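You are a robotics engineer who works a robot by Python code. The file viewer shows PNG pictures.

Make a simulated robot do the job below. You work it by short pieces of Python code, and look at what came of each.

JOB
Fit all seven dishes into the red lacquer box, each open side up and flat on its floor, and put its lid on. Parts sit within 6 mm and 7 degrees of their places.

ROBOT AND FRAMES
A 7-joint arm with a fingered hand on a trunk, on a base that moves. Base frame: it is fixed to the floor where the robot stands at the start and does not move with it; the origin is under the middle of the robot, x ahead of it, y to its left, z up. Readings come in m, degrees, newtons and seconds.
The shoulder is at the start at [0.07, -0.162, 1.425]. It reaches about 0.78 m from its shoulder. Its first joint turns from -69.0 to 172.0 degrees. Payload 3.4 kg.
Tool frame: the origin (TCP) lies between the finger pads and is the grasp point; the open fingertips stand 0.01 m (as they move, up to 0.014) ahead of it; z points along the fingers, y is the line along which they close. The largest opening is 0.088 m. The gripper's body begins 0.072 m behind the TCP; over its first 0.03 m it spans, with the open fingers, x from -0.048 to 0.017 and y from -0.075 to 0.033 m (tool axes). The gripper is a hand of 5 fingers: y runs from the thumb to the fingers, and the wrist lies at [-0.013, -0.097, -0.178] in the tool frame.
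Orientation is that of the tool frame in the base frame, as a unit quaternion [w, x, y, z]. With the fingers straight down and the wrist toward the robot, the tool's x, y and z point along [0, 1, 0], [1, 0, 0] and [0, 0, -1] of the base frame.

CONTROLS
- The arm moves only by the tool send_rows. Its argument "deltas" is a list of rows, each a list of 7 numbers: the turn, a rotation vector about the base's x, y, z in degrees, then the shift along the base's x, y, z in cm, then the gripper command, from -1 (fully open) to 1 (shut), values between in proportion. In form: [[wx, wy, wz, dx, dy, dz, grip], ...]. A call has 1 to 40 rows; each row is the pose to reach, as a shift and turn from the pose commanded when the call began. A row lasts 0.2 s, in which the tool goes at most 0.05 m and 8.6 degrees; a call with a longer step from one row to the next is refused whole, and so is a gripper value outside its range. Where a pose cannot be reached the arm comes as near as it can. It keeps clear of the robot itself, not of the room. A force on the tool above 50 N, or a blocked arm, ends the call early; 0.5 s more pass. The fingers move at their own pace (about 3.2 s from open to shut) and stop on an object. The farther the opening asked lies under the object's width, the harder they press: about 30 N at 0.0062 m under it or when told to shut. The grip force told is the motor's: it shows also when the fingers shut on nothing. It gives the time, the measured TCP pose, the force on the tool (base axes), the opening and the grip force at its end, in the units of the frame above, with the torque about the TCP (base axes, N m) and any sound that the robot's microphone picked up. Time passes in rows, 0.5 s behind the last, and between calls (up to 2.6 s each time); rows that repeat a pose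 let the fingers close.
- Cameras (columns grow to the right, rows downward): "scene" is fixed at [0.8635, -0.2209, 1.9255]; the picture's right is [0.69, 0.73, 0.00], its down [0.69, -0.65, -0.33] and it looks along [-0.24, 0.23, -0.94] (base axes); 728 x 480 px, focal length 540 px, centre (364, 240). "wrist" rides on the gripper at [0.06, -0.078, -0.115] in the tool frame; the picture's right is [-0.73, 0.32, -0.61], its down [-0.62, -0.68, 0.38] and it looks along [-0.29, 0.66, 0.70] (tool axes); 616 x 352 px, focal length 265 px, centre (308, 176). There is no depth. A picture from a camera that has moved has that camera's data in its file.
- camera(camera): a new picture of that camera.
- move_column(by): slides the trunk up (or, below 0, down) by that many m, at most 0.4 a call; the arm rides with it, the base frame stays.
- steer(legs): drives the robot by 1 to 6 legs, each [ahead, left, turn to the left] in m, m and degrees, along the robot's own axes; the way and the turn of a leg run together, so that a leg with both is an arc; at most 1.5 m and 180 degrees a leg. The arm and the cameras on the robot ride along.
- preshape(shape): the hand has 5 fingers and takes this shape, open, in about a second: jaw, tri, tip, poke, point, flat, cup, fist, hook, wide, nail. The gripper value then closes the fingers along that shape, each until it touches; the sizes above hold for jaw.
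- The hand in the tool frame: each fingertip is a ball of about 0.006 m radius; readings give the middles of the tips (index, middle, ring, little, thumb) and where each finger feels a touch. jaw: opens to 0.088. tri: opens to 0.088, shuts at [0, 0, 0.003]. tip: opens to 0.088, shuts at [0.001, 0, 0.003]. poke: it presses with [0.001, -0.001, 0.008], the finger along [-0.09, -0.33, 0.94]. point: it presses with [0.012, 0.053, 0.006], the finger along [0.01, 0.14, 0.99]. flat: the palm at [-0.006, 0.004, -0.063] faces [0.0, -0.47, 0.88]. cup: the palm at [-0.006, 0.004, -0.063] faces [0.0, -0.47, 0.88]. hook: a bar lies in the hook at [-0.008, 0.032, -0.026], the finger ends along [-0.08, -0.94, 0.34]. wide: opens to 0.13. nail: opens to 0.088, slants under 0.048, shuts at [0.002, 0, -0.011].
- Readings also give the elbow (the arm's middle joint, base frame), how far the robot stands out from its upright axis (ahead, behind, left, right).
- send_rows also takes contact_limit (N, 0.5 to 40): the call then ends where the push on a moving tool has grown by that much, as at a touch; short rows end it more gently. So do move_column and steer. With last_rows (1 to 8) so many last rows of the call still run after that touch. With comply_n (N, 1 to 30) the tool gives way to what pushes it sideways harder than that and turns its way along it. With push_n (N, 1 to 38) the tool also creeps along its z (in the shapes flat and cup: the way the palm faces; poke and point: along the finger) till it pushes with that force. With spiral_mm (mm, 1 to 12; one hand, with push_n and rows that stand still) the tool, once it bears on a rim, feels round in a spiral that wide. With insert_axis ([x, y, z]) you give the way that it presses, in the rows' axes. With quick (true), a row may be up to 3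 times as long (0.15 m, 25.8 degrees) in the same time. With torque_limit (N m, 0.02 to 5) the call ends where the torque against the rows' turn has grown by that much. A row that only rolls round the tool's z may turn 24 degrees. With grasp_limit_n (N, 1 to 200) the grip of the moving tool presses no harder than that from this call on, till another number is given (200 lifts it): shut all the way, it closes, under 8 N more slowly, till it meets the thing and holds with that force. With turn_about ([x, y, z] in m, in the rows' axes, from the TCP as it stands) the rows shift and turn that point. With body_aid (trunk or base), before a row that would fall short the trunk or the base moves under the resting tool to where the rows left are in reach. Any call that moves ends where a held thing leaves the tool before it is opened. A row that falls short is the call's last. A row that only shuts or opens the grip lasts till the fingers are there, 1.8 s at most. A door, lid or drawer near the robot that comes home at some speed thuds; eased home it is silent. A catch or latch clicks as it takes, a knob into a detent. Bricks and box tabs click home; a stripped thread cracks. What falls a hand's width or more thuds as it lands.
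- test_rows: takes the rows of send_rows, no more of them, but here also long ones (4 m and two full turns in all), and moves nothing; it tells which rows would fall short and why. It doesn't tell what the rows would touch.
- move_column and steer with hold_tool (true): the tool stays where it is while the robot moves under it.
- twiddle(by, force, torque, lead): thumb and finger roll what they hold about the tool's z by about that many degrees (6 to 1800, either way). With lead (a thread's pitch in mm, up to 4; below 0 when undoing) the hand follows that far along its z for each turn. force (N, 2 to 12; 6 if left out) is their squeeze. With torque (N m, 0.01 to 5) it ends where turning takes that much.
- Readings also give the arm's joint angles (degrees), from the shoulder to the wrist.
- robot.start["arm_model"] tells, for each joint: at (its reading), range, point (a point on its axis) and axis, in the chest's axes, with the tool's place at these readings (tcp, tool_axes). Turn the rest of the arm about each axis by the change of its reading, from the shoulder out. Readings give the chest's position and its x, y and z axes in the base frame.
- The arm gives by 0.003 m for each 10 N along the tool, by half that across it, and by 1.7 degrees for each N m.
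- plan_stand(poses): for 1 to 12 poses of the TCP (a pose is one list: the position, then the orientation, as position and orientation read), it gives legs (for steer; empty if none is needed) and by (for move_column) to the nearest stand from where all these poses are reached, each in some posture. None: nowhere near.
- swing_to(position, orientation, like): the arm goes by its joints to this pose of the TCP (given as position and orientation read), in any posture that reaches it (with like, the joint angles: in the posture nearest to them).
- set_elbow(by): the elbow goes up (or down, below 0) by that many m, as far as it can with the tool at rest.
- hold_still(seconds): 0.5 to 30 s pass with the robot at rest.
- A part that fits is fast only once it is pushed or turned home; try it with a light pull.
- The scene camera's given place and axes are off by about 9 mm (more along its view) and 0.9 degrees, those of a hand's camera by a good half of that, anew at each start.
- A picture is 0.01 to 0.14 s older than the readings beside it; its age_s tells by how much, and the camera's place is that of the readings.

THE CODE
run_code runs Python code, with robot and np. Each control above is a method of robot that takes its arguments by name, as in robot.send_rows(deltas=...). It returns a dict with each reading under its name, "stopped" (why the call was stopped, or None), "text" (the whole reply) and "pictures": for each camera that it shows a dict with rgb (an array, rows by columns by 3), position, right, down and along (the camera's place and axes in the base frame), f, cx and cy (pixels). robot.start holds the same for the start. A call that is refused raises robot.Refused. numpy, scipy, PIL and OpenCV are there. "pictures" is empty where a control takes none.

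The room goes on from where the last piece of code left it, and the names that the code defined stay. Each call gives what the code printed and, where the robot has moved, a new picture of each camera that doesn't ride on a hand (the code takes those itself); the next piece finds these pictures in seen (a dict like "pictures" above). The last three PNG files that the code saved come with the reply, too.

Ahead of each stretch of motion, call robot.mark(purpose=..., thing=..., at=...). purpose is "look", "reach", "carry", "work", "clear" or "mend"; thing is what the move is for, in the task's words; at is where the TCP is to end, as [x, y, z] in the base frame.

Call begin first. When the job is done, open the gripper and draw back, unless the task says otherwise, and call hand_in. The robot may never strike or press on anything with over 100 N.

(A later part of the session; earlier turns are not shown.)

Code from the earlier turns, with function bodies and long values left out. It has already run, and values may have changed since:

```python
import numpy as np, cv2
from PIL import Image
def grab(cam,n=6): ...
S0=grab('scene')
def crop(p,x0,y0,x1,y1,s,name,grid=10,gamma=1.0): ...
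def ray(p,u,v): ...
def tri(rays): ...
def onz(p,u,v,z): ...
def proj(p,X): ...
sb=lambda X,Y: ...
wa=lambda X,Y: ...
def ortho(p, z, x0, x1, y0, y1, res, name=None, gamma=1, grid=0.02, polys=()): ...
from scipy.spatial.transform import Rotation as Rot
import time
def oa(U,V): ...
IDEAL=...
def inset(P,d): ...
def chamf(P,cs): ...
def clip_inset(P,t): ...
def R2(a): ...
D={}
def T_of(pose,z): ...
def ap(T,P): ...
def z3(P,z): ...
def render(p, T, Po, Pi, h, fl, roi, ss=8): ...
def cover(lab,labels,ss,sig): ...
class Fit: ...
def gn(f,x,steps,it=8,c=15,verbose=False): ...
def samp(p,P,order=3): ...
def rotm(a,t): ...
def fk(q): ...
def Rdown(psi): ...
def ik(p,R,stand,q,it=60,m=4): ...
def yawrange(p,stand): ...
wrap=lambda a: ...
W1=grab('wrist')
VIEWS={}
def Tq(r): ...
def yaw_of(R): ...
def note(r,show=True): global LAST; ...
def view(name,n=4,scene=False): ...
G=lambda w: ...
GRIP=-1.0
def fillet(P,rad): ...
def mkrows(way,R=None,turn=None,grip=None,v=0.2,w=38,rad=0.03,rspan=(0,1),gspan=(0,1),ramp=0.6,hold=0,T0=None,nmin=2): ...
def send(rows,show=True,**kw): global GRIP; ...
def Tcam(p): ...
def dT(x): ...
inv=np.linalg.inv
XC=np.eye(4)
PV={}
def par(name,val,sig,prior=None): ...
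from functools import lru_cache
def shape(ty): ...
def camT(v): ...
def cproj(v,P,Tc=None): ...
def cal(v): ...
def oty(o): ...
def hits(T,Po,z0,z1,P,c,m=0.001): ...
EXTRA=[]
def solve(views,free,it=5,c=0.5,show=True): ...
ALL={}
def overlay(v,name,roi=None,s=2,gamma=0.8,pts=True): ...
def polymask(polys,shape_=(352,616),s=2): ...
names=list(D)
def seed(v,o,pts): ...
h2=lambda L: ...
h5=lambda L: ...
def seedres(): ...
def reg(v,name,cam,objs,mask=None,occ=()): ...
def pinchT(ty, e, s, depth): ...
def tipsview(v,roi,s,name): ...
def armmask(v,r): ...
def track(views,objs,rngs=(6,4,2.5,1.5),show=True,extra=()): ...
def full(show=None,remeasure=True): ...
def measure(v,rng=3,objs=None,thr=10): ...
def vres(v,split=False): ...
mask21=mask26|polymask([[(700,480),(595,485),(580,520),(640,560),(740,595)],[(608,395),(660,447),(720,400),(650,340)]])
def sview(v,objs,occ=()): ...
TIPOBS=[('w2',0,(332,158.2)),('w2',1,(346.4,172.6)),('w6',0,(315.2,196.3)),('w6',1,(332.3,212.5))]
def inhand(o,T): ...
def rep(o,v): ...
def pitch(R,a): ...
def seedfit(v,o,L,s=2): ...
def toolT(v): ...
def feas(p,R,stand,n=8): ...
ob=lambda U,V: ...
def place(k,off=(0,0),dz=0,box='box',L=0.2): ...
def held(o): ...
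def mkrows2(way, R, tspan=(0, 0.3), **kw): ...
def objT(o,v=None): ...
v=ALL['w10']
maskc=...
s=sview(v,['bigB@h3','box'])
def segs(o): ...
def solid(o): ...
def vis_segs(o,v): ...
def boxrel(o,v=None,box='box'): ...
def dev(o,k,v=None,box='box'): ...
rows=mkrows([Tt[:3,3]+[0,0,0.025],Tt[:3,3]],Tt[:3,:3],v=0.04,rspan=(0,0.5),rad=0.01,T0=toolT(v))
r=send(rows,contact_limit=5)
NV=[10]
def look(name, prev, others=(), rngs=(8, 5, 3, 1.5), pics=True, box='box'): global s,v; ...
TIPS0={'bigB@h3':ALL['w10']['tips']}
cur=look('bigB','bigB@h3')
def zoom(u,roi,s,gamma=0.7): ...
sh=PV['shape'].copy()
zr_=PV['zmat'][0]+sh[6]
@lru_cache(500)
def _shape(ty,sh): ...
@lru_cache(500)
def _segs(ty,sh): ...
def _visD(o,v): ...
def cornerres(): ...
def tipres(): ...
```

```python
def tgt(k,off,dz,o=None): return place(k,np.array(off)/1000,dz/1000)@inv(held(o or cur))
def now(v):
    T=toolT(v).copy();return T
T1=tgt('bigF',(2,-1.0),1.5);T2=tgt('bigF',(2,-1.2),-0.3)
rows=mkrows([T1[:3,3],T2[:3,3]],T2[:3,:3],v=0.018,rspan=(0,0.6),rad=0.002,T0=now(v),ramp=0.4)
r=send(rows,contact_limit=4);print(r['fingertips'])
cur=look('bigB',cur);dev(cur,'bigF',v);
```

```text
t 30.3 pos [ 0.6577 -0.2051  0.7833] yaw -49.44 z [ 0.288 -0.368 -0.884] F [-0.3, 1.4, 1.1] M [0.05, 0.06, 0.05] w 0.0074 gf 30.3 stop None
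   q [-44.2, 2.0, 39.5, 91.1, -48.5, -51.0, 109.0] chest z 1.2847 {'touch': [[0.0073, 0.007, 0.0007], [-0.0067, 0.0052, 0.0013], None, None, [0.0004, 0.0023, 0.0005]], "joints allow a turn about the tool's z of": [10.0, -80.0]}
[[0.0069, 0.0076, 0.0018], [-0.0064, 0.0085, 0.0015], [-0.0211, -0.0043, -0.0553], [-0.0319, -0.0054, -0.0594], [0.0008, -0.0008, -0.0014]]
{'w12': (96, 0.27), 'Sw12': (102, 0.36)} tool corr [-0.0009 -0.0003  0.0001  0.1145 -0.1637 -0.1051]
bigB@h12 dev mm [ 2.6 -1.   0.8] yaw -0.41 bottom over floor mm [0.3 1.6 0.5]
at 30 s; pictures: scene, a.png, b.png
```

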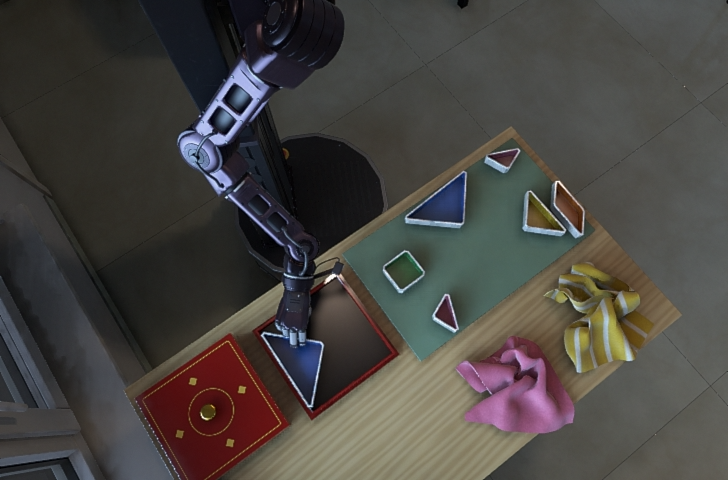

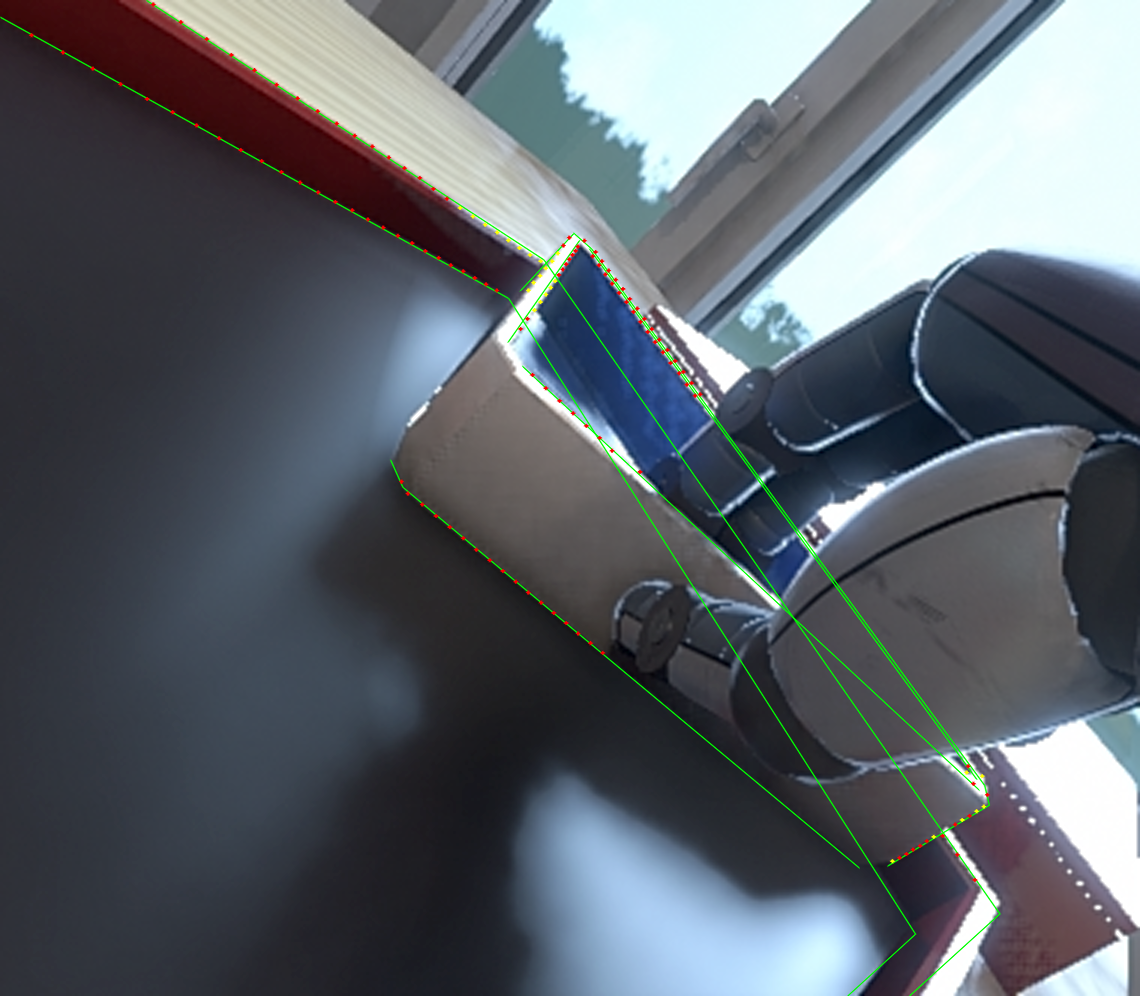

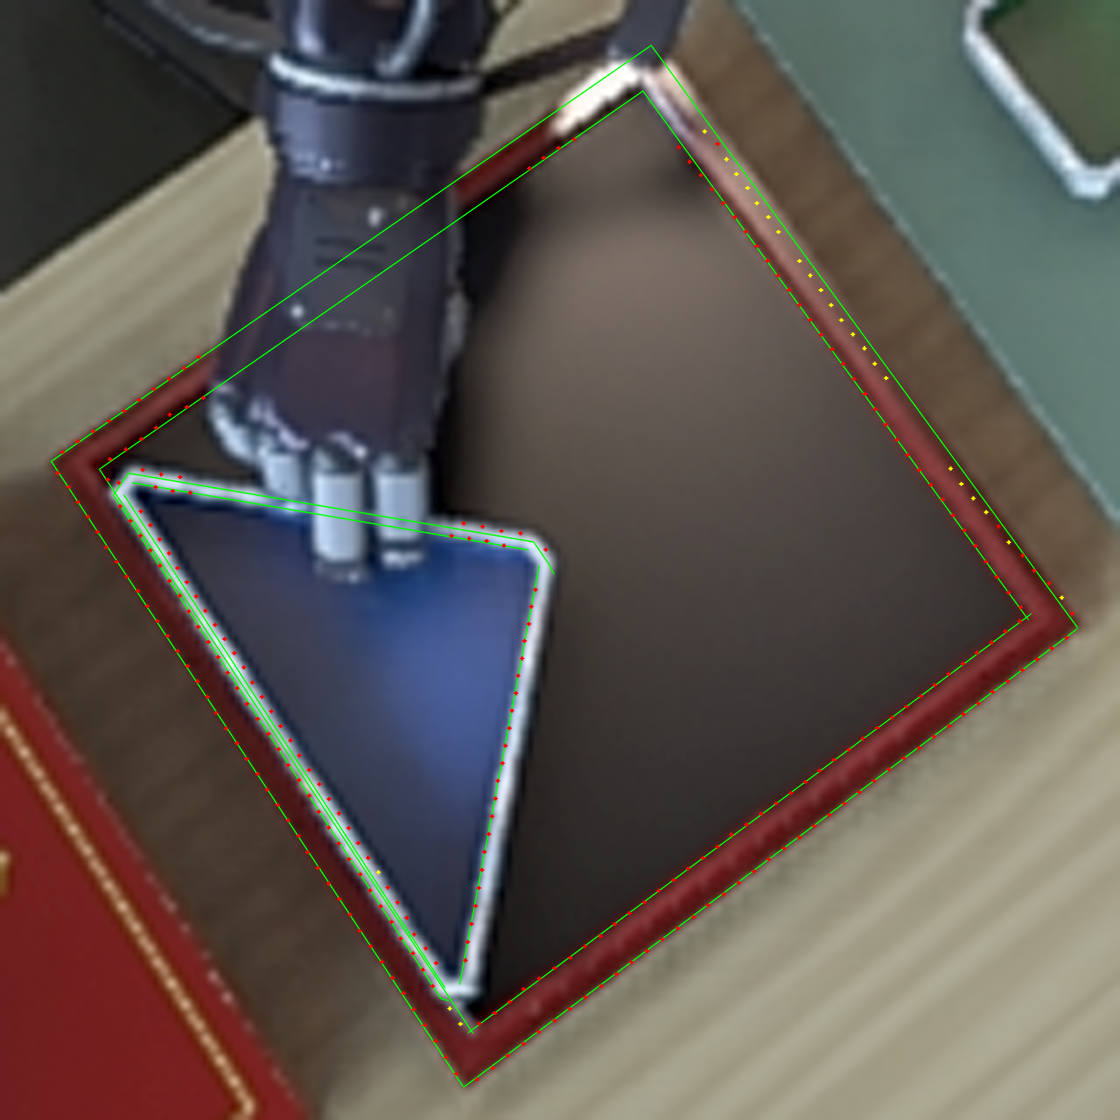

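```python
XCt=XC@dT(PV['cw'])
def onx(u,vv,x):
    d=XCt[:3,:3]@np.array([(u/2-308)/264.7,(vv/2-176)/264.7,1]);o=XCt[:3,3];P=o+d*(x-o[0])/d[0];return P,(P-o)@XCt[:3,2]/264.7/2
print('closed IP',onx(644,454,0.007),'MCP',onx(730,505,0.001),'base',onx(830,440,0.0))
print('open21 IP',onx(618,520,0.007),'MCP',onx(735,535,0.001),'base',onx(830,455,0.0))
print('index DIP',onx(646,345,0.013),'PIP',onx(704,293,0.013),'closed',onx(650,366,0.013),onx(703,312,0.013))
def rowT(T0,p,R,g): return [*map(float,Rot.from_matrix(R@T0[:3,:3].T).as_rotvec(degrees=True)),*map(float,(np.array(p)-T0[:3,3])*100),float(g)]
def release_rows(T0,unp=10,w=0.016,up=0.04,fw=0.002):
    y=T0[:3,1]*[1,1,0];y/=np.linalg.norm(y);p=T0[:3,3];rows=[]
    for dz,f in[(0.0005,0.15),(0.0025,0.5),(0.006,0.85),(0.014,1),(0.026,1),(up,1)]:
        rows.append(rowT(T0,p+y*fw*f+[0,0,dz],pitch(T0[:3,:3],-unp*f),G(w)))
    return rows
def rowpose(T0,row):
    T=np.eye(4);T[:3,:3]=Rot.from_rotvec(row[:3],degrees=True).as_matrix()@T0[:3,:3];T[:3,3]=T0[:3,3]+np.array(row[3:6])/100;return T
def path(T0,g0,way,R,turn=None,grip=None,tspan=(0,1),**kw):
    # list of (pose, grip) from T0; yaw and tilt have their own spans
    global GRIP
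    dy=wrap(yaw_of(R)-yaw_of(T0[:3,:3]))
    if turn is not None: dy+=360*np.round((turn-dy)/360)
    rest=Rot.from_matrix(Rot.from_euler('z',-dy,degrees=True).as_matrix()@R@T0[:3,:3].T).as_rotvec()
    gs=GRIP;GRIP=g0
    ry=mkrows(way,Rot.from_euler('z',dy,degrees=True).as_matrix()@T0[:3,:3],turn=dy,grip=grip,T0=T0,**kw);GRIP=gs;n=len(ry);out=[]
    for k,row in enumerate(ry):
        u=np.clip(((k+1)/n-tspan[0])/(tspan[1]-tspan[0]),0,1);T=rowpose(T0,row)
        T[:3,:3]=Rot.from_rotvec(row[:3],degrees=True).as_matrix()@Rot.from_rotvec(rest*u).as_matrix()@T0[:3,:3];out.append((T,row[6]))
    return out
def torows(T0,L):
    rows=[rowT(T0,T[:3,3],T[:3,:3],g) for T,g in L];Ts=[T0]+[T for T,g in L]
    st=[(np.degrees(Rot.from_matrix(b[:3,:3]@a[:3,:3].T).magnitude()),np.linalg.norm(b[:3,3]-a[:3,3])) for a,b in zip(Ts,Ts[1:])]
    print(len(rows),'rows, max step',np.max(st,0));return rows
def graspT(o,e,s_,depth,pit,yoff=-0.002):
    T=objT(o)@pinchT(oty(o),e,s_,depth);T[:3,3]+=T[:3,1]*yoff;T[:3,:3]=pitch(T[:3,:3],pit);return T
T0=now(v);Tg=graspT('bigA',1,0.63,0.011,18);print(Tg[:3,3],yaw_of(Tg))
L=[(rowpose(T0,r_),r_[6]) for r_ in release_rows(T0)];p0=T0[:3,3];p=Tg[:3,3]
L+=path(*L[-1],[[p0[0]+0.003,p0[1]+0.005,0.855],[p[0],p[1]-0.01,0.855],p+[0,0,0.04]],Tg[:3,:3],turn=180,grip=G(0.019),w=40,ramp=0.4)
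rows=torows(T0,L);print(robot.test_rows(deltas=rows+[rowT(T0,p,Tg[:3,:3],G(0.019))])['text'])
```

```text
closed IP (array([ 0.007 , -0.0105, -0.0152]), np.float64(0.00022664030993411338)) MCP (array([ 0.001 , -0.025 , -0.0392]), np.float64(0.00018043474208691946)) base (array([ 0.    , -0.0158, -0.0582]), np.float64(0.0001673417653411008))
open21 IP (array([ 0.007 , -0.0271, -0.0144]), np.float64(0.00020720111276399184)) MCP (array([ 0.001 , -0.0314, -0.0419]), np.float64(0.00016906170941511498)) base (array([ 0.    , -0.019 , -0.0584]), np.float64(0.00016314821788121066))
index DIP (array([ 0.013 ,  0.0257, -0.0065]), np.float64(0.0002796468514809832)) PIP (array([ 0.013 ,  0.0347, -0.0262]), np.float64(0.00026479130149800577)) closed (array([ 0.013 ,  0.0137, -0.0134]), np.float64(0.0002557664616531514)) (array([ 0.013 ,  0.025 , -0.0288]), np.float64(0.00024945398851570073))
[0.6798 0.1879 0.7898] 131.06065215838615
31 rows, max step [7.8749 0.0187]
would fall short: row 31 (row 31: the arm would meet the robot's body; short by 0.002 m and 195.0 degrees; another posture of the arm reaches the last pose; with body_aid the robot looks for a place from which the rows are in reach)
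fingertips at the last pose, as now bent (base frame): [[0.67, 0.191, 0.789], [0.68, 0.201, 0.789], [0.71, 0.188, 0.839], [0.719, 0.193, 0.843], [0.68, 0.188, 0.789]]
at 30 s; pictures: scene
```

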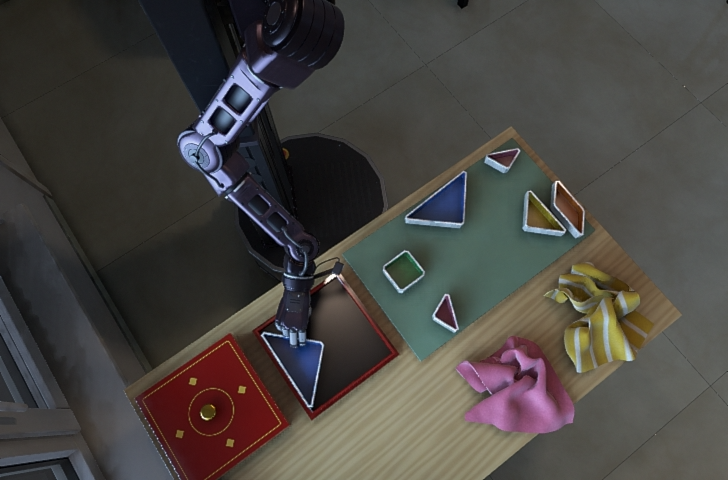

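```python
def torows(T0,L):
    rows=[rowT(T0,T[:3,3],T[:3,:3],g) for T,g in L];Ts=[T0]+[T for T,g in L];prev=np.zeros(3)
    for r_ in rows:
        a=np.array(r_[:3]);n=np.linalg.norm(a)
        if n>90:
            b=a*(n-360)/n
            if np.linalg.norm(b-prev)<np.linalg.norm(a-prev):a=b
        r_[:3]=map(float,a);prev=a
    st=[(np.degrees(Rot.from_matrix(b[:3,:3]@a[:3,:3].T).magnitude()),np.linalg.norm(b[:3,3]-a[:3,3])) for a,b in zip(Ts,Ts[1:])]
    print(len(rows),'rows, max step',np.max(st,0));return rows
PLACED={}
def survey(pics=True,boxfree=True):
    global v,s
    NV[0]+=1;n='w%d'%NV[0];ob_=['box']+list(PLACED)
    v=reg(view(n,scene=True),n,'w',ob_,mask21|maskc);s=sview(v,ob_)
    b0=PV['box'].copy()
    track([v,s],list(PLACED)+(['box'] if boxfree else []),(5,3,2,1.5),show=False)
    print('box moved',(PV['box']-b0)*[1000,1000,1],'tool corr',PV['n_'+n],{u['name']:(len(vres(u)),round(float(np.median(np.abs(vres(u)))),2)) for u in(v,s)})
    for o,k in PLACED.items():dev(o,k)
    if pics: overlay(v,'a.png',(60,0,500,352),3);overlay(s,'b.png',(245,265,405,425),7,pts=False)
def settle(name,k):
    T=objT(cur,v);o=name+'@b';par(o,[T[0,3],T[1,3],np.degrees(np.arctan2(T[1,0],T[0,0]))],[0.005,0.005,4]);PLACED[o]=k
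settle('bigB','bigF')
robot.mark(purpose='clear',thing='large blue triangular dish',at=(T0[:3,3]+[0,0,0.04]).tolist())
r=send(release_rows(T0));print(r['fingertips']);survey()
```

```text
t 32.0 pos [ 0.6584 -0.2079  0.8217] yaw -49.97 z [ 0.183 -0.245 -0.952] F [-0.5, -0.1, 1.0] M [-0.03, -0.02, -0.01] w 0.0161 gf 0.0 stop None
   q [-53.8, 6.8, 41.1, 104.2, -22.8, -56.6, 95.9] chest z 1.2848 {"joints allow a turn about the tool's z of": [160.0, -50.0]}
[[0.0066, 0.013, 0.0032], [-0.0061, 0.0131, 0.0026], [-0.0211, -0.005, -0.0506], [-0.0308, -0.0061, -0.0559], [-0.0005, -0.0108, 0.0001]]
box moved [-0.0237 -0.0883  0.0574] tool corr [-0.0007 -0.001   0.0005  0.0235 -0.0063 -0.0196] {'w13': (211, 0.15), 'Sw13': (301, 0.11)}
bigB@b dev mm [ 2.6 -0.8  0. ] yaw -0.07 bottom over floor mm [0. 0. 0.]
at 32 s; pictures: scene, a.png, b.png
```

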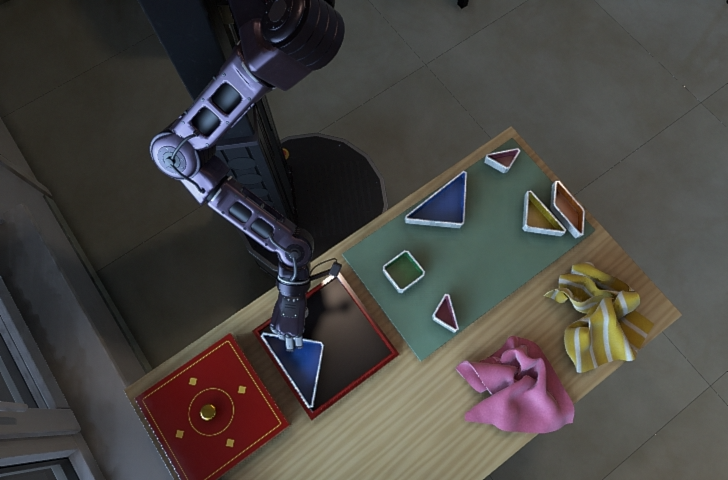

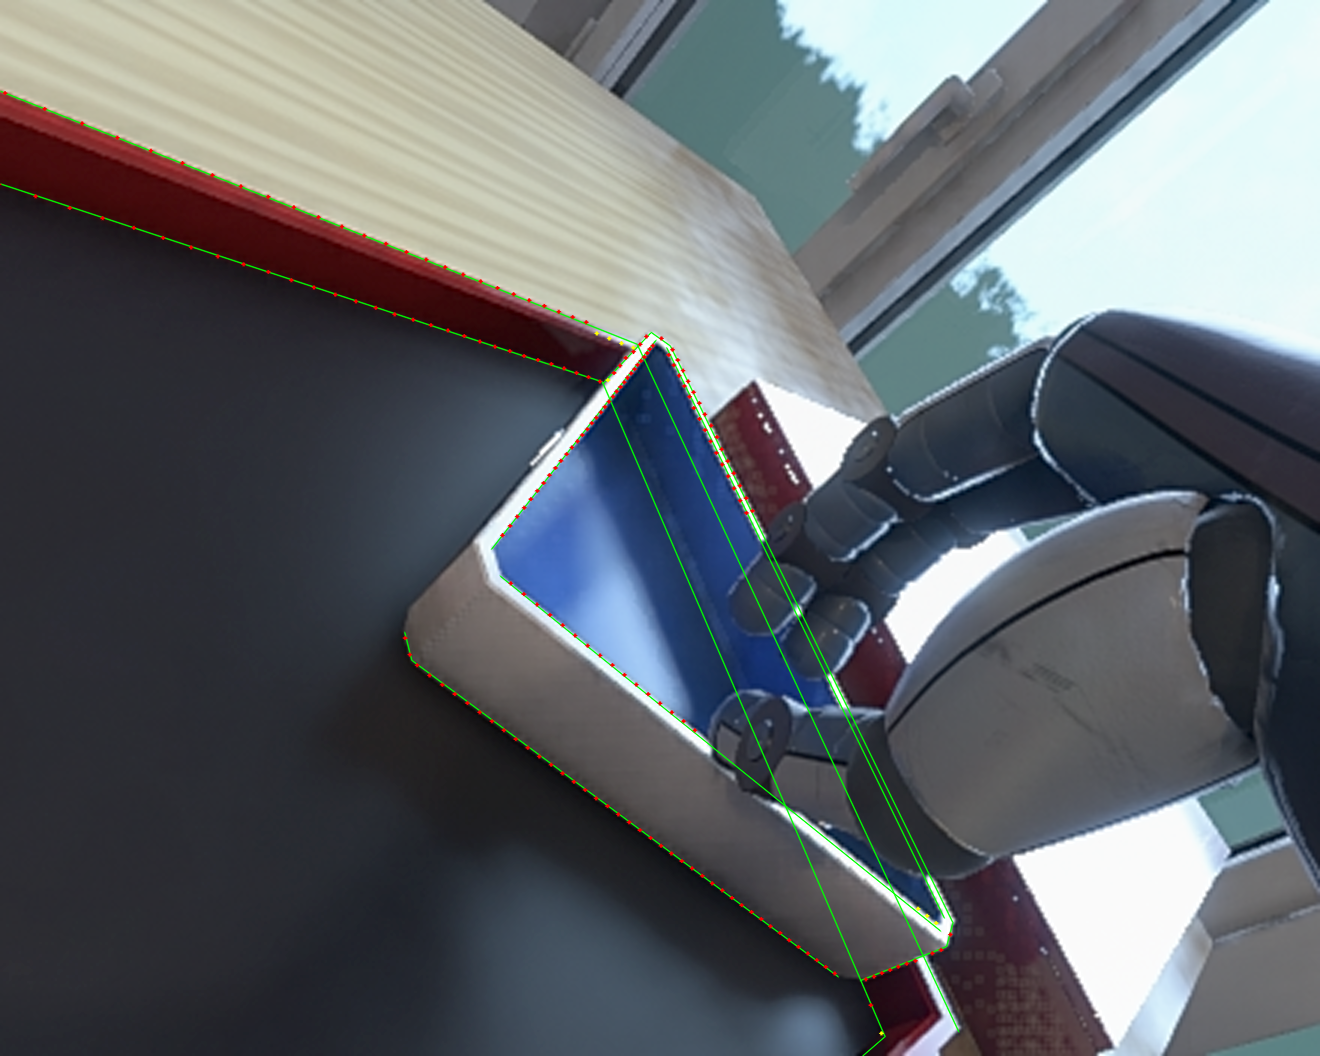

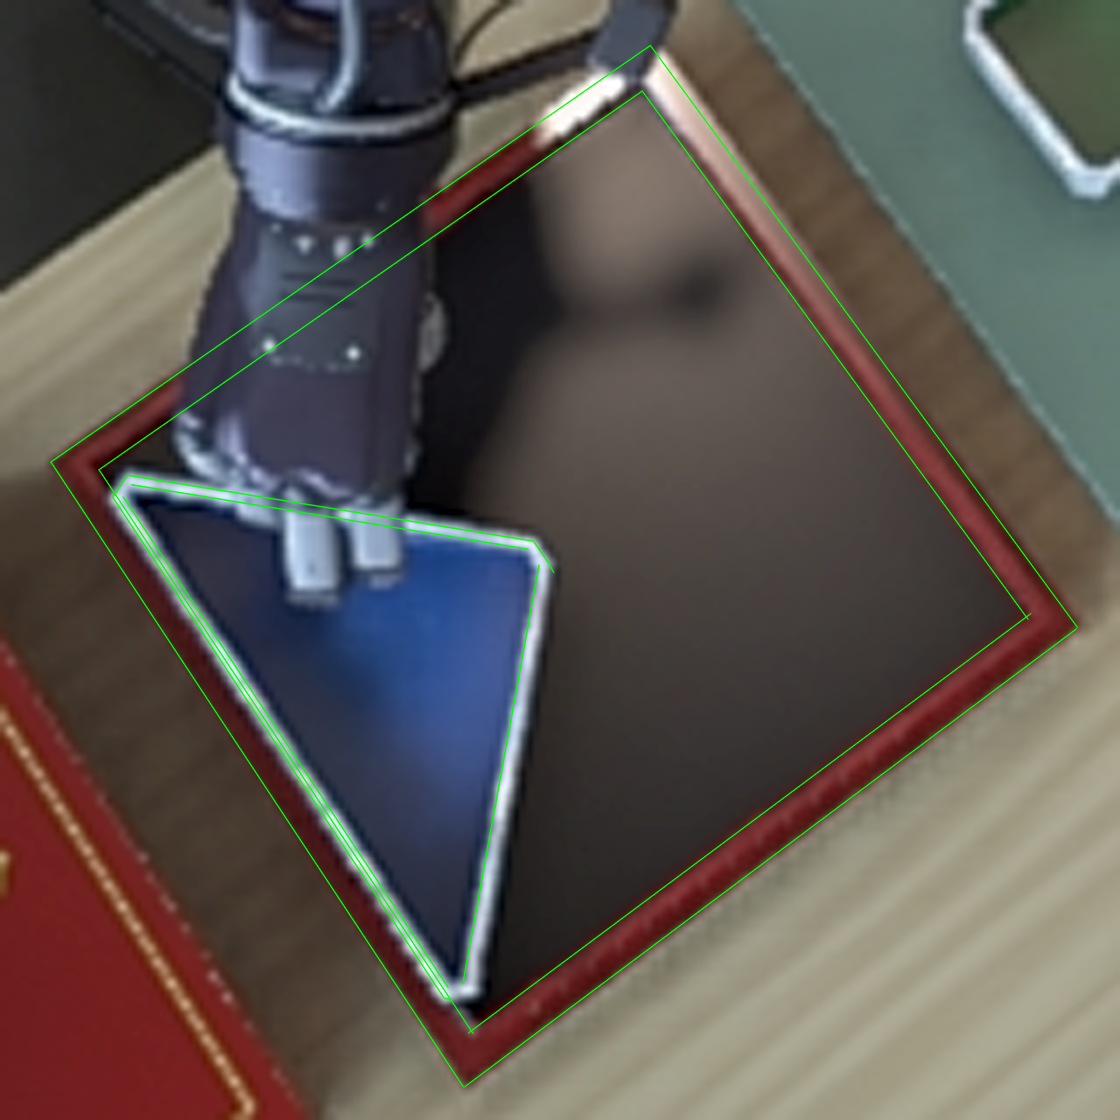

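```python
ONMAT={k:k for k in names if k!='bigB'}
def matcheck(s):
    u=dict(s);u.update(objs=list(ONMAT.values()),M=[]);measure(u,1.5);rs=vres(u,True)
    print('mat:',{o:(sum(len(r) for m,r in zip(u['M'],rs) if m[0]==o),round(float(np.median(np.abs(np.concatenate([np.zeros(1)]+[r for m,r in zip(u['M'],rs) if m[0]==o])))),2)) for o in u['objs']})
matcheck(s)
def matlook(name):
    global v,s
    NV[0]+=1;n='w%d'%NV[0]
    v=reg(view(n,scene=True),n,'w',list(ONMAT.values()),mask21|maskc);s=sview(v,list(ONMAT.values())+['box']+list(PLACED))
    track([v],[],(4,2.5,1.5));measure(s,1.2);matcheck(s);overlay(v,'a.png')
T0=now(v);Tg=graspT('bigA',1,0.63,0.012,24,-0.003);p0=T0[:3,3];p=Tg[:3,3]
robot.mark(purpose='reach',thing='second large blue triangular dish',at=p.tolist())
L=path(T0,GRIP,[[p0[0]+0.003,p0[1]+0.02,0.85],[p[0],p[1]-0.02,0.85],p+[0,0,0.035]],Tg[:3,:3],turn=180,w=40,ramp=0.5)
rows=torows(T0,L);t=robot.test_rows(deltas=torows(T0,L+[(Tg,GRIP)]))['text'];print(t)
if t.startswith('every'):
    r=send(rows);print(r['fingertips'],r['elbow']);matlook('bigA')
```

```text
mat: {'bigA': (130, 0.08), 'sq': (50, 0.05), 's1': (54, 0.09), 's2': (45, 0.07), 'med': (85, 0.09), 'par': (81, 0.08)}
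26 rows, max step [7.7448 0.0178]
27 rows, max step [7.7448 0.035 ]
every row is in reach
fingertips at the last pose, as now bent (base frame): [[0.667, 0.193, 0.791], [0.678, 0.202, 0.791], [0.714, 0.183, 0.833], [0.723, 0.187, 0.837], [0.688, 0.181, 0.783]]
t 38.1 pos [0.6823 0.1871 0.8255] yaw 131.14 z [-0.269  0.304 -0.914] F [-0.6, 0.6, -0.1] M [-0.01, 0.01, 0.03] w 0.0163 gf 0.1 stop None
   q [-7.1, 54.5, -15.3, 67.3, -52.8, 73.5, 62.3] chest z 1.2849 {"joints allow a turn about the tool's z of": [230.0, -210.0]}
[[0.0065, 0.0146, 0.0038], [-0.0067, 0.0142, 0.0032], [-0.0206, -0.0062, -0.0457], [-0.03, -0.007, -0.0518], [-0.0002, -0.0146, 0.0016]] [0.6229, -0.0524, 1.096]
n_w14 [-0.0005  0.0023  0.0002 -0.0642  0.1367 -0.0004] +- [0.0001 0.     0.0001 0.0768 0.0284 0.0291]
{'w14': (333, 0.15)}
mat: {'bigA': (98, 0.06), 'sq': (0, 0.0), 's1': (41, 0.11), 's2': (45, 0.09), 'med': (85, 0.08), 'par': (79, 0.08)}
at 38 s; pictures: scene, a.png
```

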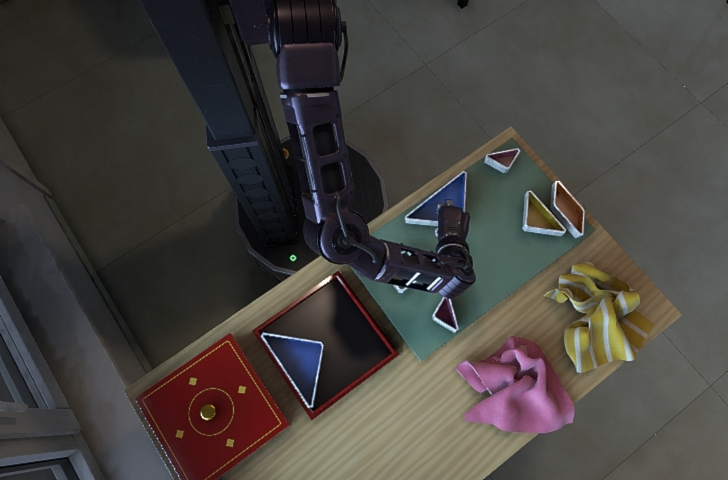

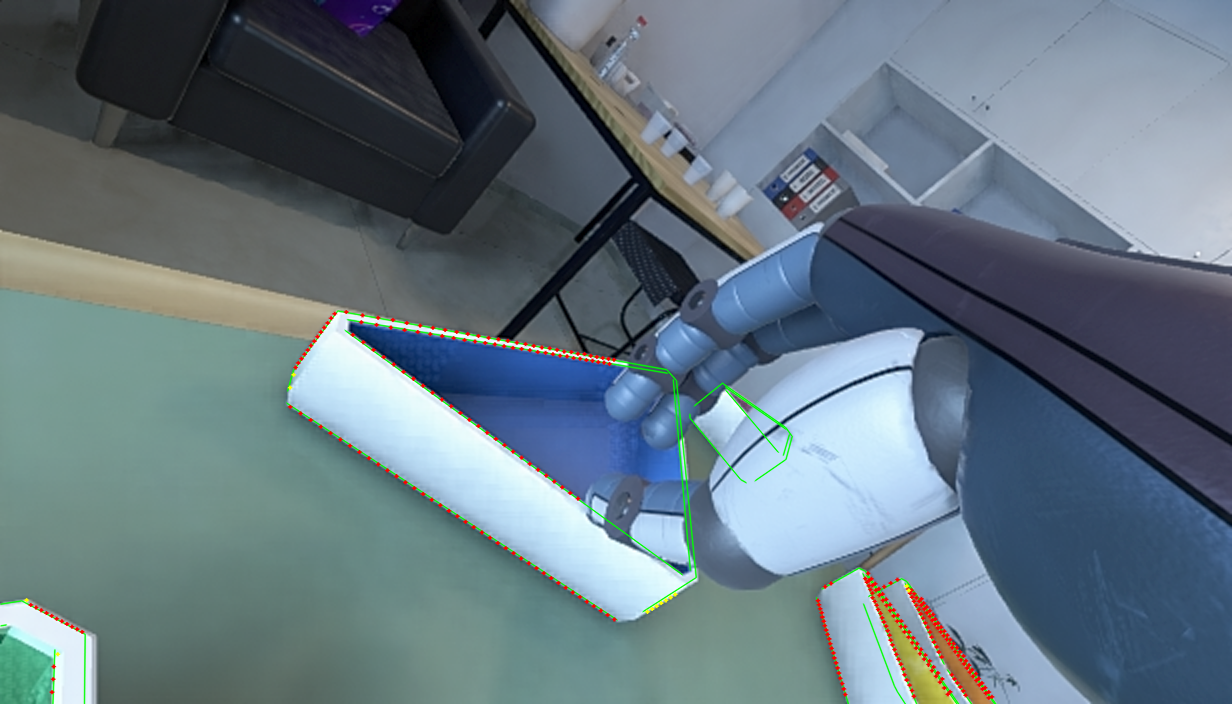

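```python
t0=time.time();full(show=['cs','cw','shape','zmat','box','boxd','zfloor','n_w14'],remeasure=False);print(time.time()-t0)
def grasp(name,Tg,**kw):
    global cur,v,s
    T0=now(v);L=path(T0,GRIP,[Tg[:3,3]+[0,0,0.018],Tg[:3,3]],Tg[:3,:3],v=0.05,rad=0.008,ramp=0.4)
    L+=[(Tg,GRIP),(Tg,1.0),(Tg,1.0)]
    r=send(torows(T0,L),**kw);print(r['fingertips'])
    NV[0]+=1;n='w%d'%NV[0];cur='%s@h%d'%(name,NV[0]);om=ONMAT.pop(name)
    v=reg(view(n,scene=True),n,'w',[cur]+list(ONMAT.values()),maskc);s=sview(v,[cur]+list(ONMAT.values()))
    inhand(cur,inv(toolT(v))@objT(om));TIPS0[cur]=v['tips']
    track([v,s],[cur],(10,7,5,3,1.5));rep(cur,v);overlay(v,'a.png')
    print('tips in dish',ap(inv(held(cur)),v['tips'][[0,1,4]]))
Tg=graspT('bigA',1,0.63,0.012,24,-0.003);grasp('bigA',Tg)
```

```text
cs [-0.0031 -0.0079  0.0052 -1.2591  0.2276 -0.1904] +- [0.002  0.0023 0.0035 0.1117 0.0974 0.0549]
cw [-0.0066  0.0017  0.0107 -0.0598 -0.0813 -0.0782] +- [0.0004 0.0003 0.0004 0.0504 0.0497 0.0465]
shape [0.1998 0.0012 0.0099 0.0055 0.002  0.0026 0.0297 0.0019 0.0064] +- [0.0004 0.0001 0.0001 0.0001 0.001  0.0001 0.0001 0.0001 0.0005]
zmat [0.7701] +- [0.0006]
box [ 0.6962 -0.1728 -7.2513] +- [0.0003 0.0004 0.0729]
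zfloor [0.7699] +- [0.0006]
boxd [0.1005 0.1051 0.7857 0.7661 0.1111] +- [0.0002 0.0002 0.0006 0.0018 0.0002]
n_w14 [ 0.0002  0.0007  0.0003 -0.039   0.0211  0.0056] +- [0.0004 0.0005 0.0003 0.0805 0.0618 0.0521]
{'S0': (851, 0.09), 'w1': (300, 0.11), 'w4': (535, 0.1), 'w3': (533, 0.11), 'w2': (137, 0.08), 'w5': (59, 0.1), 'w6': (299, 0.11), 'Sw6': (67, 0.08), 'w7': (226, 0.14), 'w10': (187, 0.1), 'Sw10': (357, 0.14), 'w11': (169, 0.1), 'Sw11': (351, 0.16), 'w8': (258, 0.12), 'w9': (289, 0.12), 'w12': (154, 0.23), 'Sw12': (304, 0.14), 'w13': (211, 0.13), 'Sw13': (301, 0.11), 'w14': (333, 0.12), 'Sw14': (731, 0.1)}
2.7310032844543457
9 rows, max step [0.0501 0.0096]
t 41.5 pos [0.6833 0.1867 0.7865] yaw 131.13 z [-0.268  0.303 -0.915] F [0.2, 1.2, -0.1] M [0.0, -0.02, 0.04] w 0.0032 gf 29.8 stop None
   q [1.2, 51.5, -25.9, 54.3, -49.6, 75.0, 53.9] chest z 1.2847 {'mean force': [0.02, -0.03, -0.06], 'touch': [[0.0067, 0.0063, 0.0018], [-0.0075, 0.006, 0.0009], None, None, [0.0006, 0.0023, 0.0021]], "joints allow a turn about the tool's z of": [240.0, -210.0]}
[[0.0073, 0.0098, 0.0034], [-0.0083, 0.0089, 0.0035], [-0.0215, -0.006, -0.0515], [-0.0296, -0.0067, -0.0569], [0.0001, -0.001, 0.0004]]
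bigA@h15 [ 0.0012  0.0001 -0.0004  1.2412  0.0639 -0.3156] +- [0.0002 0.0002 0.0002 0.167  0.1394 0.1815]
n_w15 [-0.0003  0.0005 -0.0011 -0.0004 -0.1299  0.1664] +- [0.0001 0.0001 0.0003 0.0804 0.0698 0.0294]
{'w15': (329, 0.13), 'Sw15': (353, 0.1)}
bigA@h15 pos [0.6542 0.2249 0.8006] yaw -94.45 tilt(dir of up) deg [-1.28 -0.  ] bottom z [0.7706 0.7701 0.7723]
tips in dish [[ 0.0351  0.0168 -0.0125]
 [ 0.0245  0.0282 -0.0133]
 [ 0.0378  0.0297 -0.0144]]
at 41 s; pictures: scene, a.png
```

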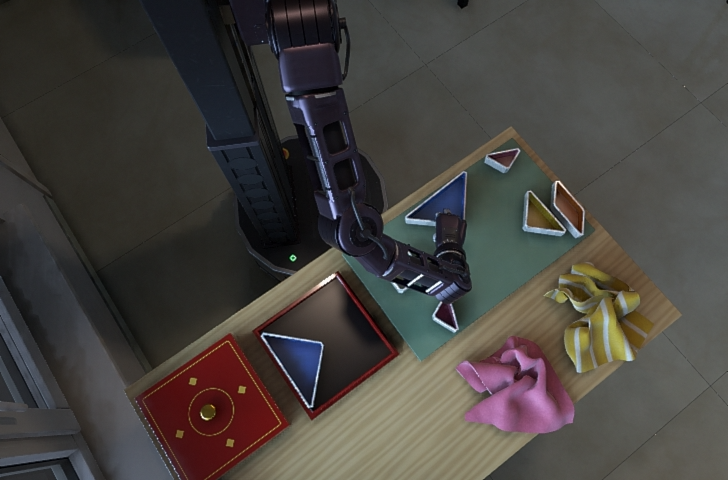

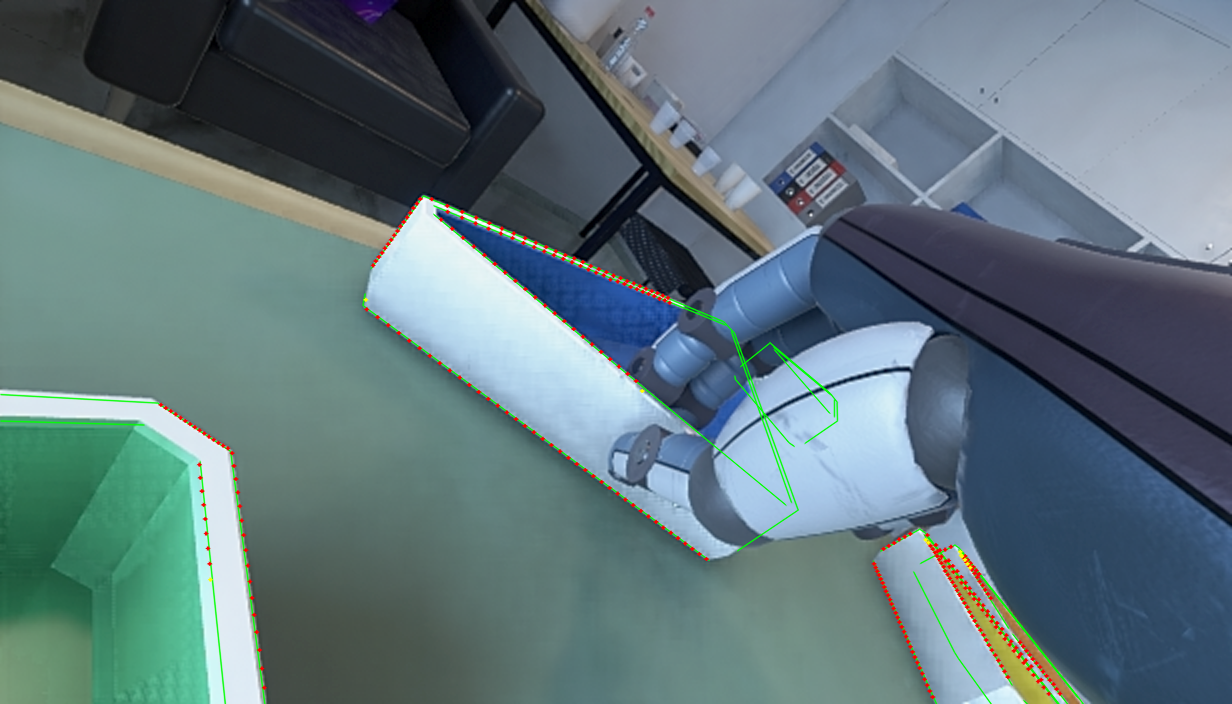

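```python
def carry(name,thing,k,off,dz,turn,dp=0,zc=0.855,w=36,rspan=(0.06,0.97),tspan=(0,0.15),go=True,vv=0.16):
    global cur
    T0=now(v);Tt=tgt(k,off,dz);p0=T0[:3,3];p=Tt[:3,3]
    R=pitch(Tt[:3,:3],dp);d=(p-p0)*[1,1,0];d/=np.linalg.norm(d)
    L=path(T0,GRIP,[[p0[0],p0[1],zc],[p[0]-d[0]*0.025,p[1]-d[1]*0.025,zc],p],R,turn=turn,w=w,v=vv,rspan=rspan,tspan=tspan,ramp=0.6)
    Te=tgt(k,(0,0),0);Te[:3,:3]=R
    t=robot.test_rows(deltas=torows(T0,L+[(Te,GRIP)]))['text'];print(t)
    if go and t.startswith('every'):
        robot.mark(purpose='carry',thing=thing,at=Te[:3,3].tolist())
        r=send(torows(T0,L));print(r['fingertips'],r['elbow'])
        cur=look(name,cur,PLACED);dev(cur,k,v)
    return T0,L
carry('bigA','second large blue triangular dish','bigL',(-2,6),45,-183,dp=2);
```

```text
32 rows, max step [7.1943 0.0454]
every row is in reach
fingertips at the last pose, as now bent (base frame): [[0.752, -0.142, 0.786], [0.74, -0.151, 0.786], [0.706, -0.13, 0.828], [0.697, -0.133, 0.832], [0.74, -0.139, 0.783]]
31 rows, max step [7.1943 0.0139]
t 48.4 pos [ 0.7382 -0.1324  0.829 ] yaw -52.23 z [ 0.289 -0.341 -0.895] F [0.1, -0.2, -1.6] M [0.1, 0.04, 0.01] w 0.0016 gf 29.8 stop None
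   q [-32.8, 6.7, 41.5, 100.8, -39.6, -64.9, 90.4] chest z 1.2859 {'touch': [[0.007, 0.0052, 0.0022], [-0.008, 0.005, 0.0012], None, None, [0.0002, 0.0003, 0.0032]], "joints allow a turn about the tool's z of": [220.0, -80.0]}
[[0.0067, 0.0074, 0.0033], [-0.0083, 0.0073, 0.0018], [-0.022, -0.003, -0.0553], [-0.0311, -0.004, -0.0587], [0.0009, -0.0024, 0.0019]] [0.3789, -0.0691, 1.0158]
{'w16': (116, 0.24), 'Sw16': (103, 0.15)} tool corr [-0.0002 -0.0007  0.0006 -0.0152 -0.0103 -0.0493]
bigA@h16 dev mm [-2.6  5.4 41.8] yaw -1.70 bottom over floor mm [39.4 44.4 41.6]
at 48 s; pictures: scene, a.png, b.png
```

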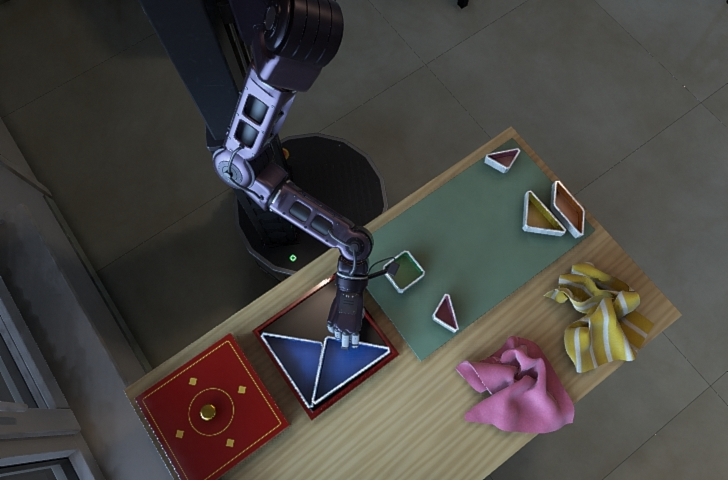

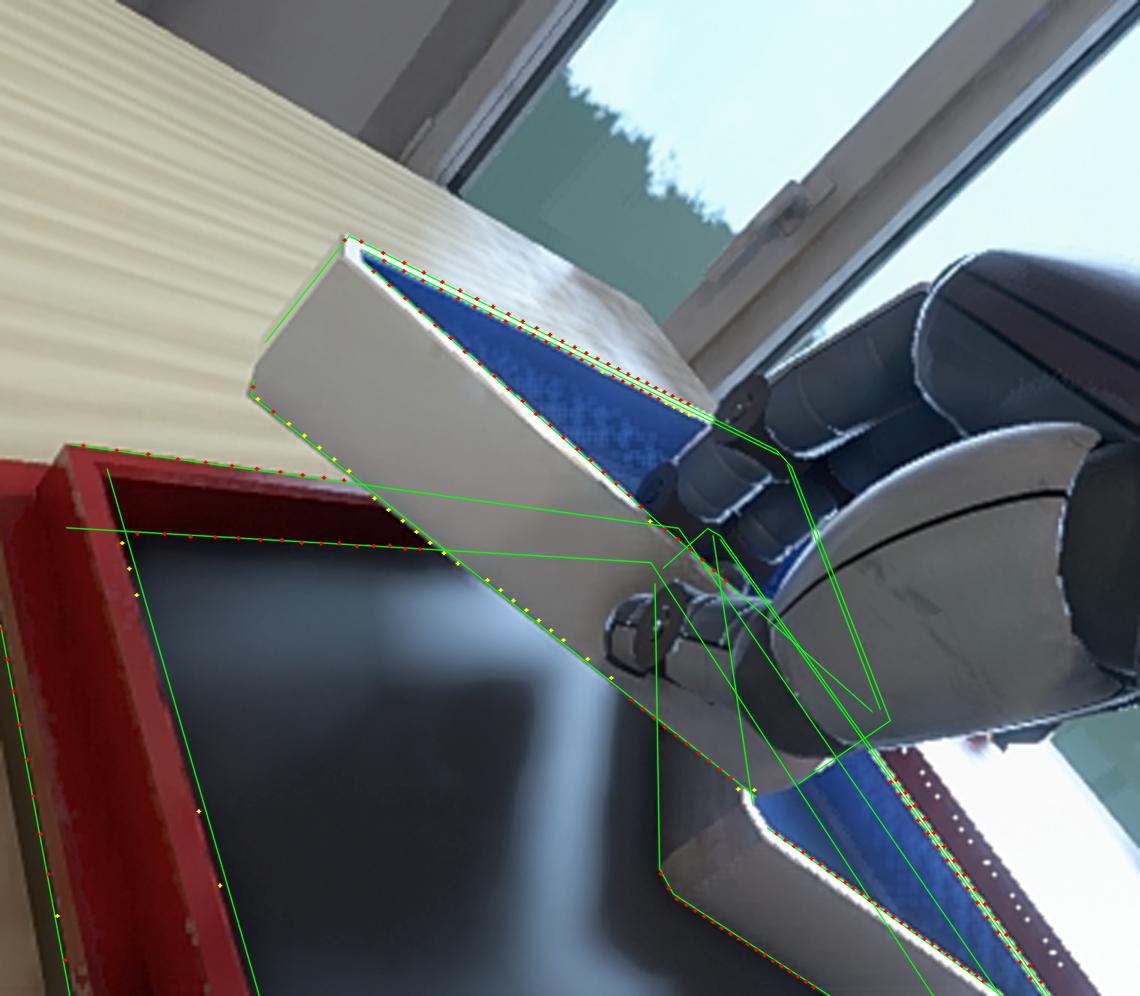

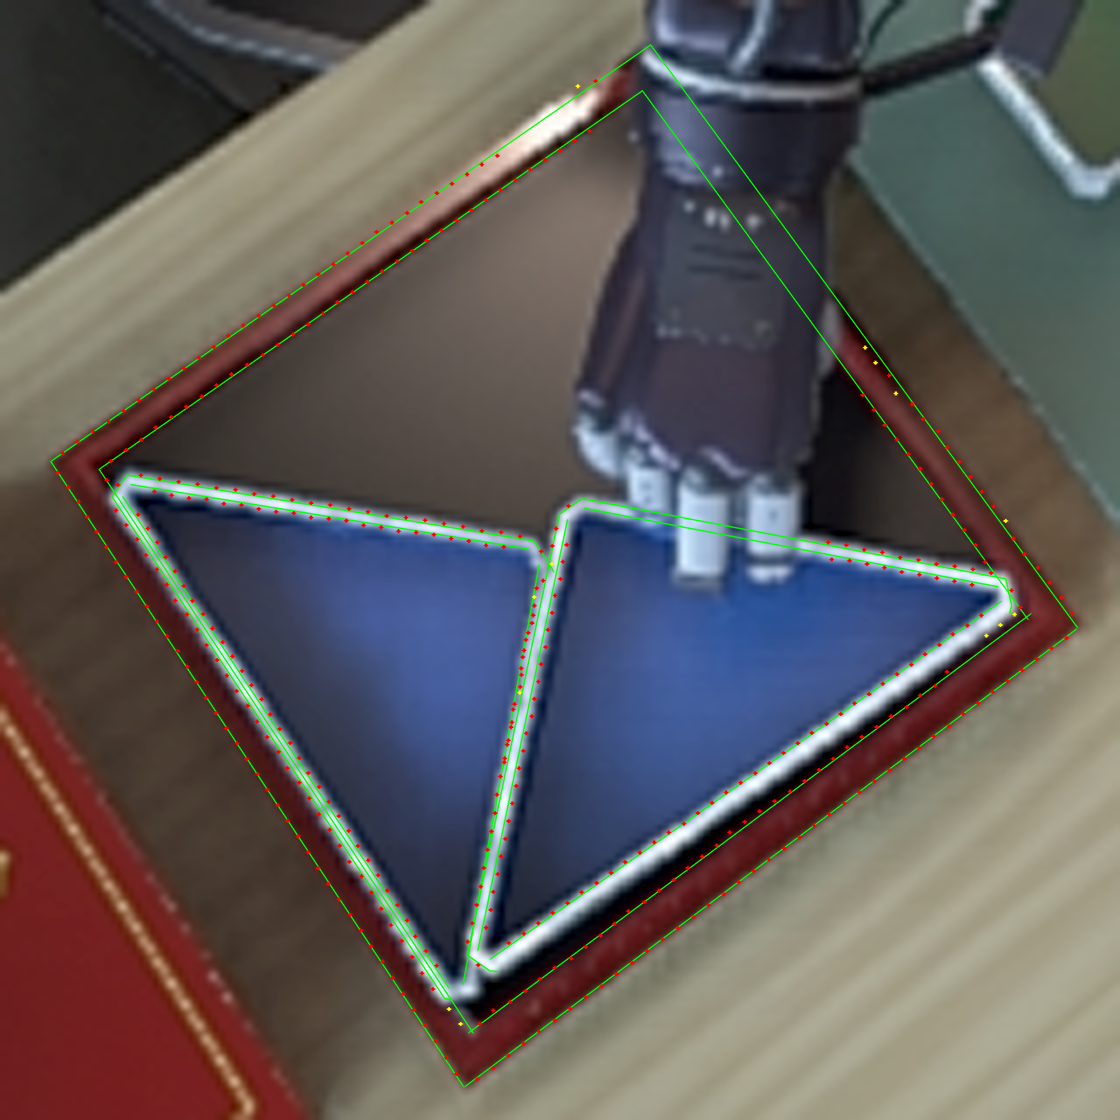

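```python
def polyd(A,B):
    best=-9
    for P,Q in((A,B),(B,A)):
        e=np.roll(P,-1,0)-P;N=np.c_[e[:,1],-e[:,0]];N/=np.linalg.norm(N,axis=1)[:,None]
        best=max(best,((Q@N.T).min(0)-(P*N).sum(1)).max())
    return best
def gaps(ty,T,skip=None):
    Bi=inv(objT('box'));P,Po,Pi,h=shape(ty);A=ap(Bi@T,z3(Po,-h/2))[:,:2];a=PV['boxd'][0]
    g={'far':a-A[:,0].max(),'near':a+A[:,0].min(),'left':a-A[:,1].max(),'right':a+A[:,1].min()}
    for o in PLACED:
        if o!=skip:g[o]=polyd(A,ap(Bi@objT(o),z3(shape(oty(o))[1],0))[:,:2])
    print('gaps mm',{k:round(float(x)*1000,1) for k,x in g.items() if x<0.012})
def lower(name,k,off,dz,dz0=33,cl=4,vv=0.03):
    global cur
    gaps(D[name]['ty'],place(k,np.array(off)/1000))
    T0=now(v);T1=tgt(k,off,dz0);T2=tgt(k,off,dz)
    f=min(0.45,np.linalg.norm(T1[:3,3]-T0[:3,3])/(np.linalg.norm(T1[:3,3]-T0[:3,3])+(dz0-dz)/1000))
    rows=mkrows([T1[:3,3],T2[:3,3]],T2[:3,:3],v=vv,rspan=(0,f),rad=0.003,T0=T0,ramp=0.4)
    r=send(rows,contact_limit=cl);print(r['fingertips'])
    cur=look(name,cur,PLACED);dev(cur,k,v);gaps(D[name]['ty'],objT(cur,v))
def slide(name,k,off,dz=-0.3,cl=4):
    global cur
    gaps(D[name]['ty'],place(k,np.array(off)/1000))
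    T1=tgt(k,off,1.2);T2=tgt(k,off,dz)
    rows=mkrows([T1[:3,3],T2[:3,3]],T2[:3,:3],v=0.018,rspan=(0,0.6),rad=0.002,T0=now(v),ramp=0.4)
    r=send(rows,contact_limit=cl);print(r['fingertips'])
    cur=look(name,cur,PLACED);dev(cur,k,v);gaps(D[name]['ty'],objT(cur,v))
def look(name,prev,others=(),rngs=(6,4,3,1.5),pics=True,box='box',coarse=None):
    global v,s
    NV[0]+=1;n='w%d'%NV[0];o='%s@h%d'%(name,NV[0]);inhand(o,held(prev))
    v=reg(view(n,scene=True),n,'w',[o,box]+list(others),maskc);s=sview(v,[o,box]+list(others))
    def pin():
        t=ap(inv(held(o)),v['tips'][[0,1,4]]).mean(0);t0=ap(inv(held(prev)),TIPS0[prev][[0,1,4]]).mean(0);return (t-t0)/0.001
    TIPS0[o]=v['tips'];ex=EXTRA[:];EXTRA[:]=[pin];best=None
    for mode in(0,1,2):
        PV[o][:]=0;PV['n_'+n][:]=0
        if mode==0: track([s],[o],(10,7,4),show=False)
        if mode==1: track([v],[o],(12,8,5),show=False)
        track([v,s],[o],rngs if mode<2 else (3,2,1.5),show=False)
        sc=sum(np.sum(np.abs(r)<0.5) for u in(v,s) for r in vres(u,True))
        if best is None or sc>best[0]:best=(sc,PV[o].copy(),PV['n_'+n].copy())
    PV[o][:]=best[1];PV['n_'+n][:]=best[2];track([v,s],[o],(1.5,),show=False);EXTRA[:]=ex
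    print({u['name']:(sum(len(m[3]) for m in u['M'] if m[0]==o),round(float(np.median(np.abs(np.concatenate([np.zeros(1)]+[r for m,r in zip(u['M'],vres(u,True)) if m[0]==o])))),2)) for u in(v,s)},'tool corr',PV['n_'+n])
    if pics: overlay(v,'a.png',(100,20,480,352),3);overlay(s,'b.png',(245,265,405,425),6)
    return o
lower('bigA','bigL',(-1.8,5.5),3.5)
```

```text
gaps mm {'far': 3.5, 'left': 5.0, 'bigB@b': 4.0}
t 51.1 pos [ 0.7392 -0.1333  0.791 ] yaw -49.83 z [ 0.291 -0.355 -0.888] F [-0.6, 0.4, -1.7] M [0.05, 0.04, 0.0] w 0.0016 gf 30.0 stop None
   q [-33.8, 11.7, 33.1, 90.7, -42.7, -64.0, 102.1] chest z 1.2859 {'touch': [[0.0069, 0.0054, 0.0015], [-0.0084, 0.0052, 0.0007], None, None, [0.0001, 0.0002, 0.0023]], "joints allow a turn about the tool's z of": [210.0, -90.0]}
[[0.0067, 0.0074, 0.0033], [-0.0083, 0.0073, 0.0018], [-0.022, -0.003, -0.0553], [-0.0311, -0.004, -0.0587], [0.0009, -0.0024, 0.0019]]
{'w17': (111, 0.24), 'Sw17': (98, 0.05)} tool corr [ 0.0001 -0.001   0.0003 -0.0272 -0.0732 -0.0457]
bigA@h17 dev mm [-1.4  6.6  3.6] yaw -0.10 bottom over floor mm [3.2 3.8 3.9]
gaps mm {'far': 3.0, 'left': 3.9, 'bigB@b': 4.9}
at 51 s; pictures: scene, a.png, b.png
```

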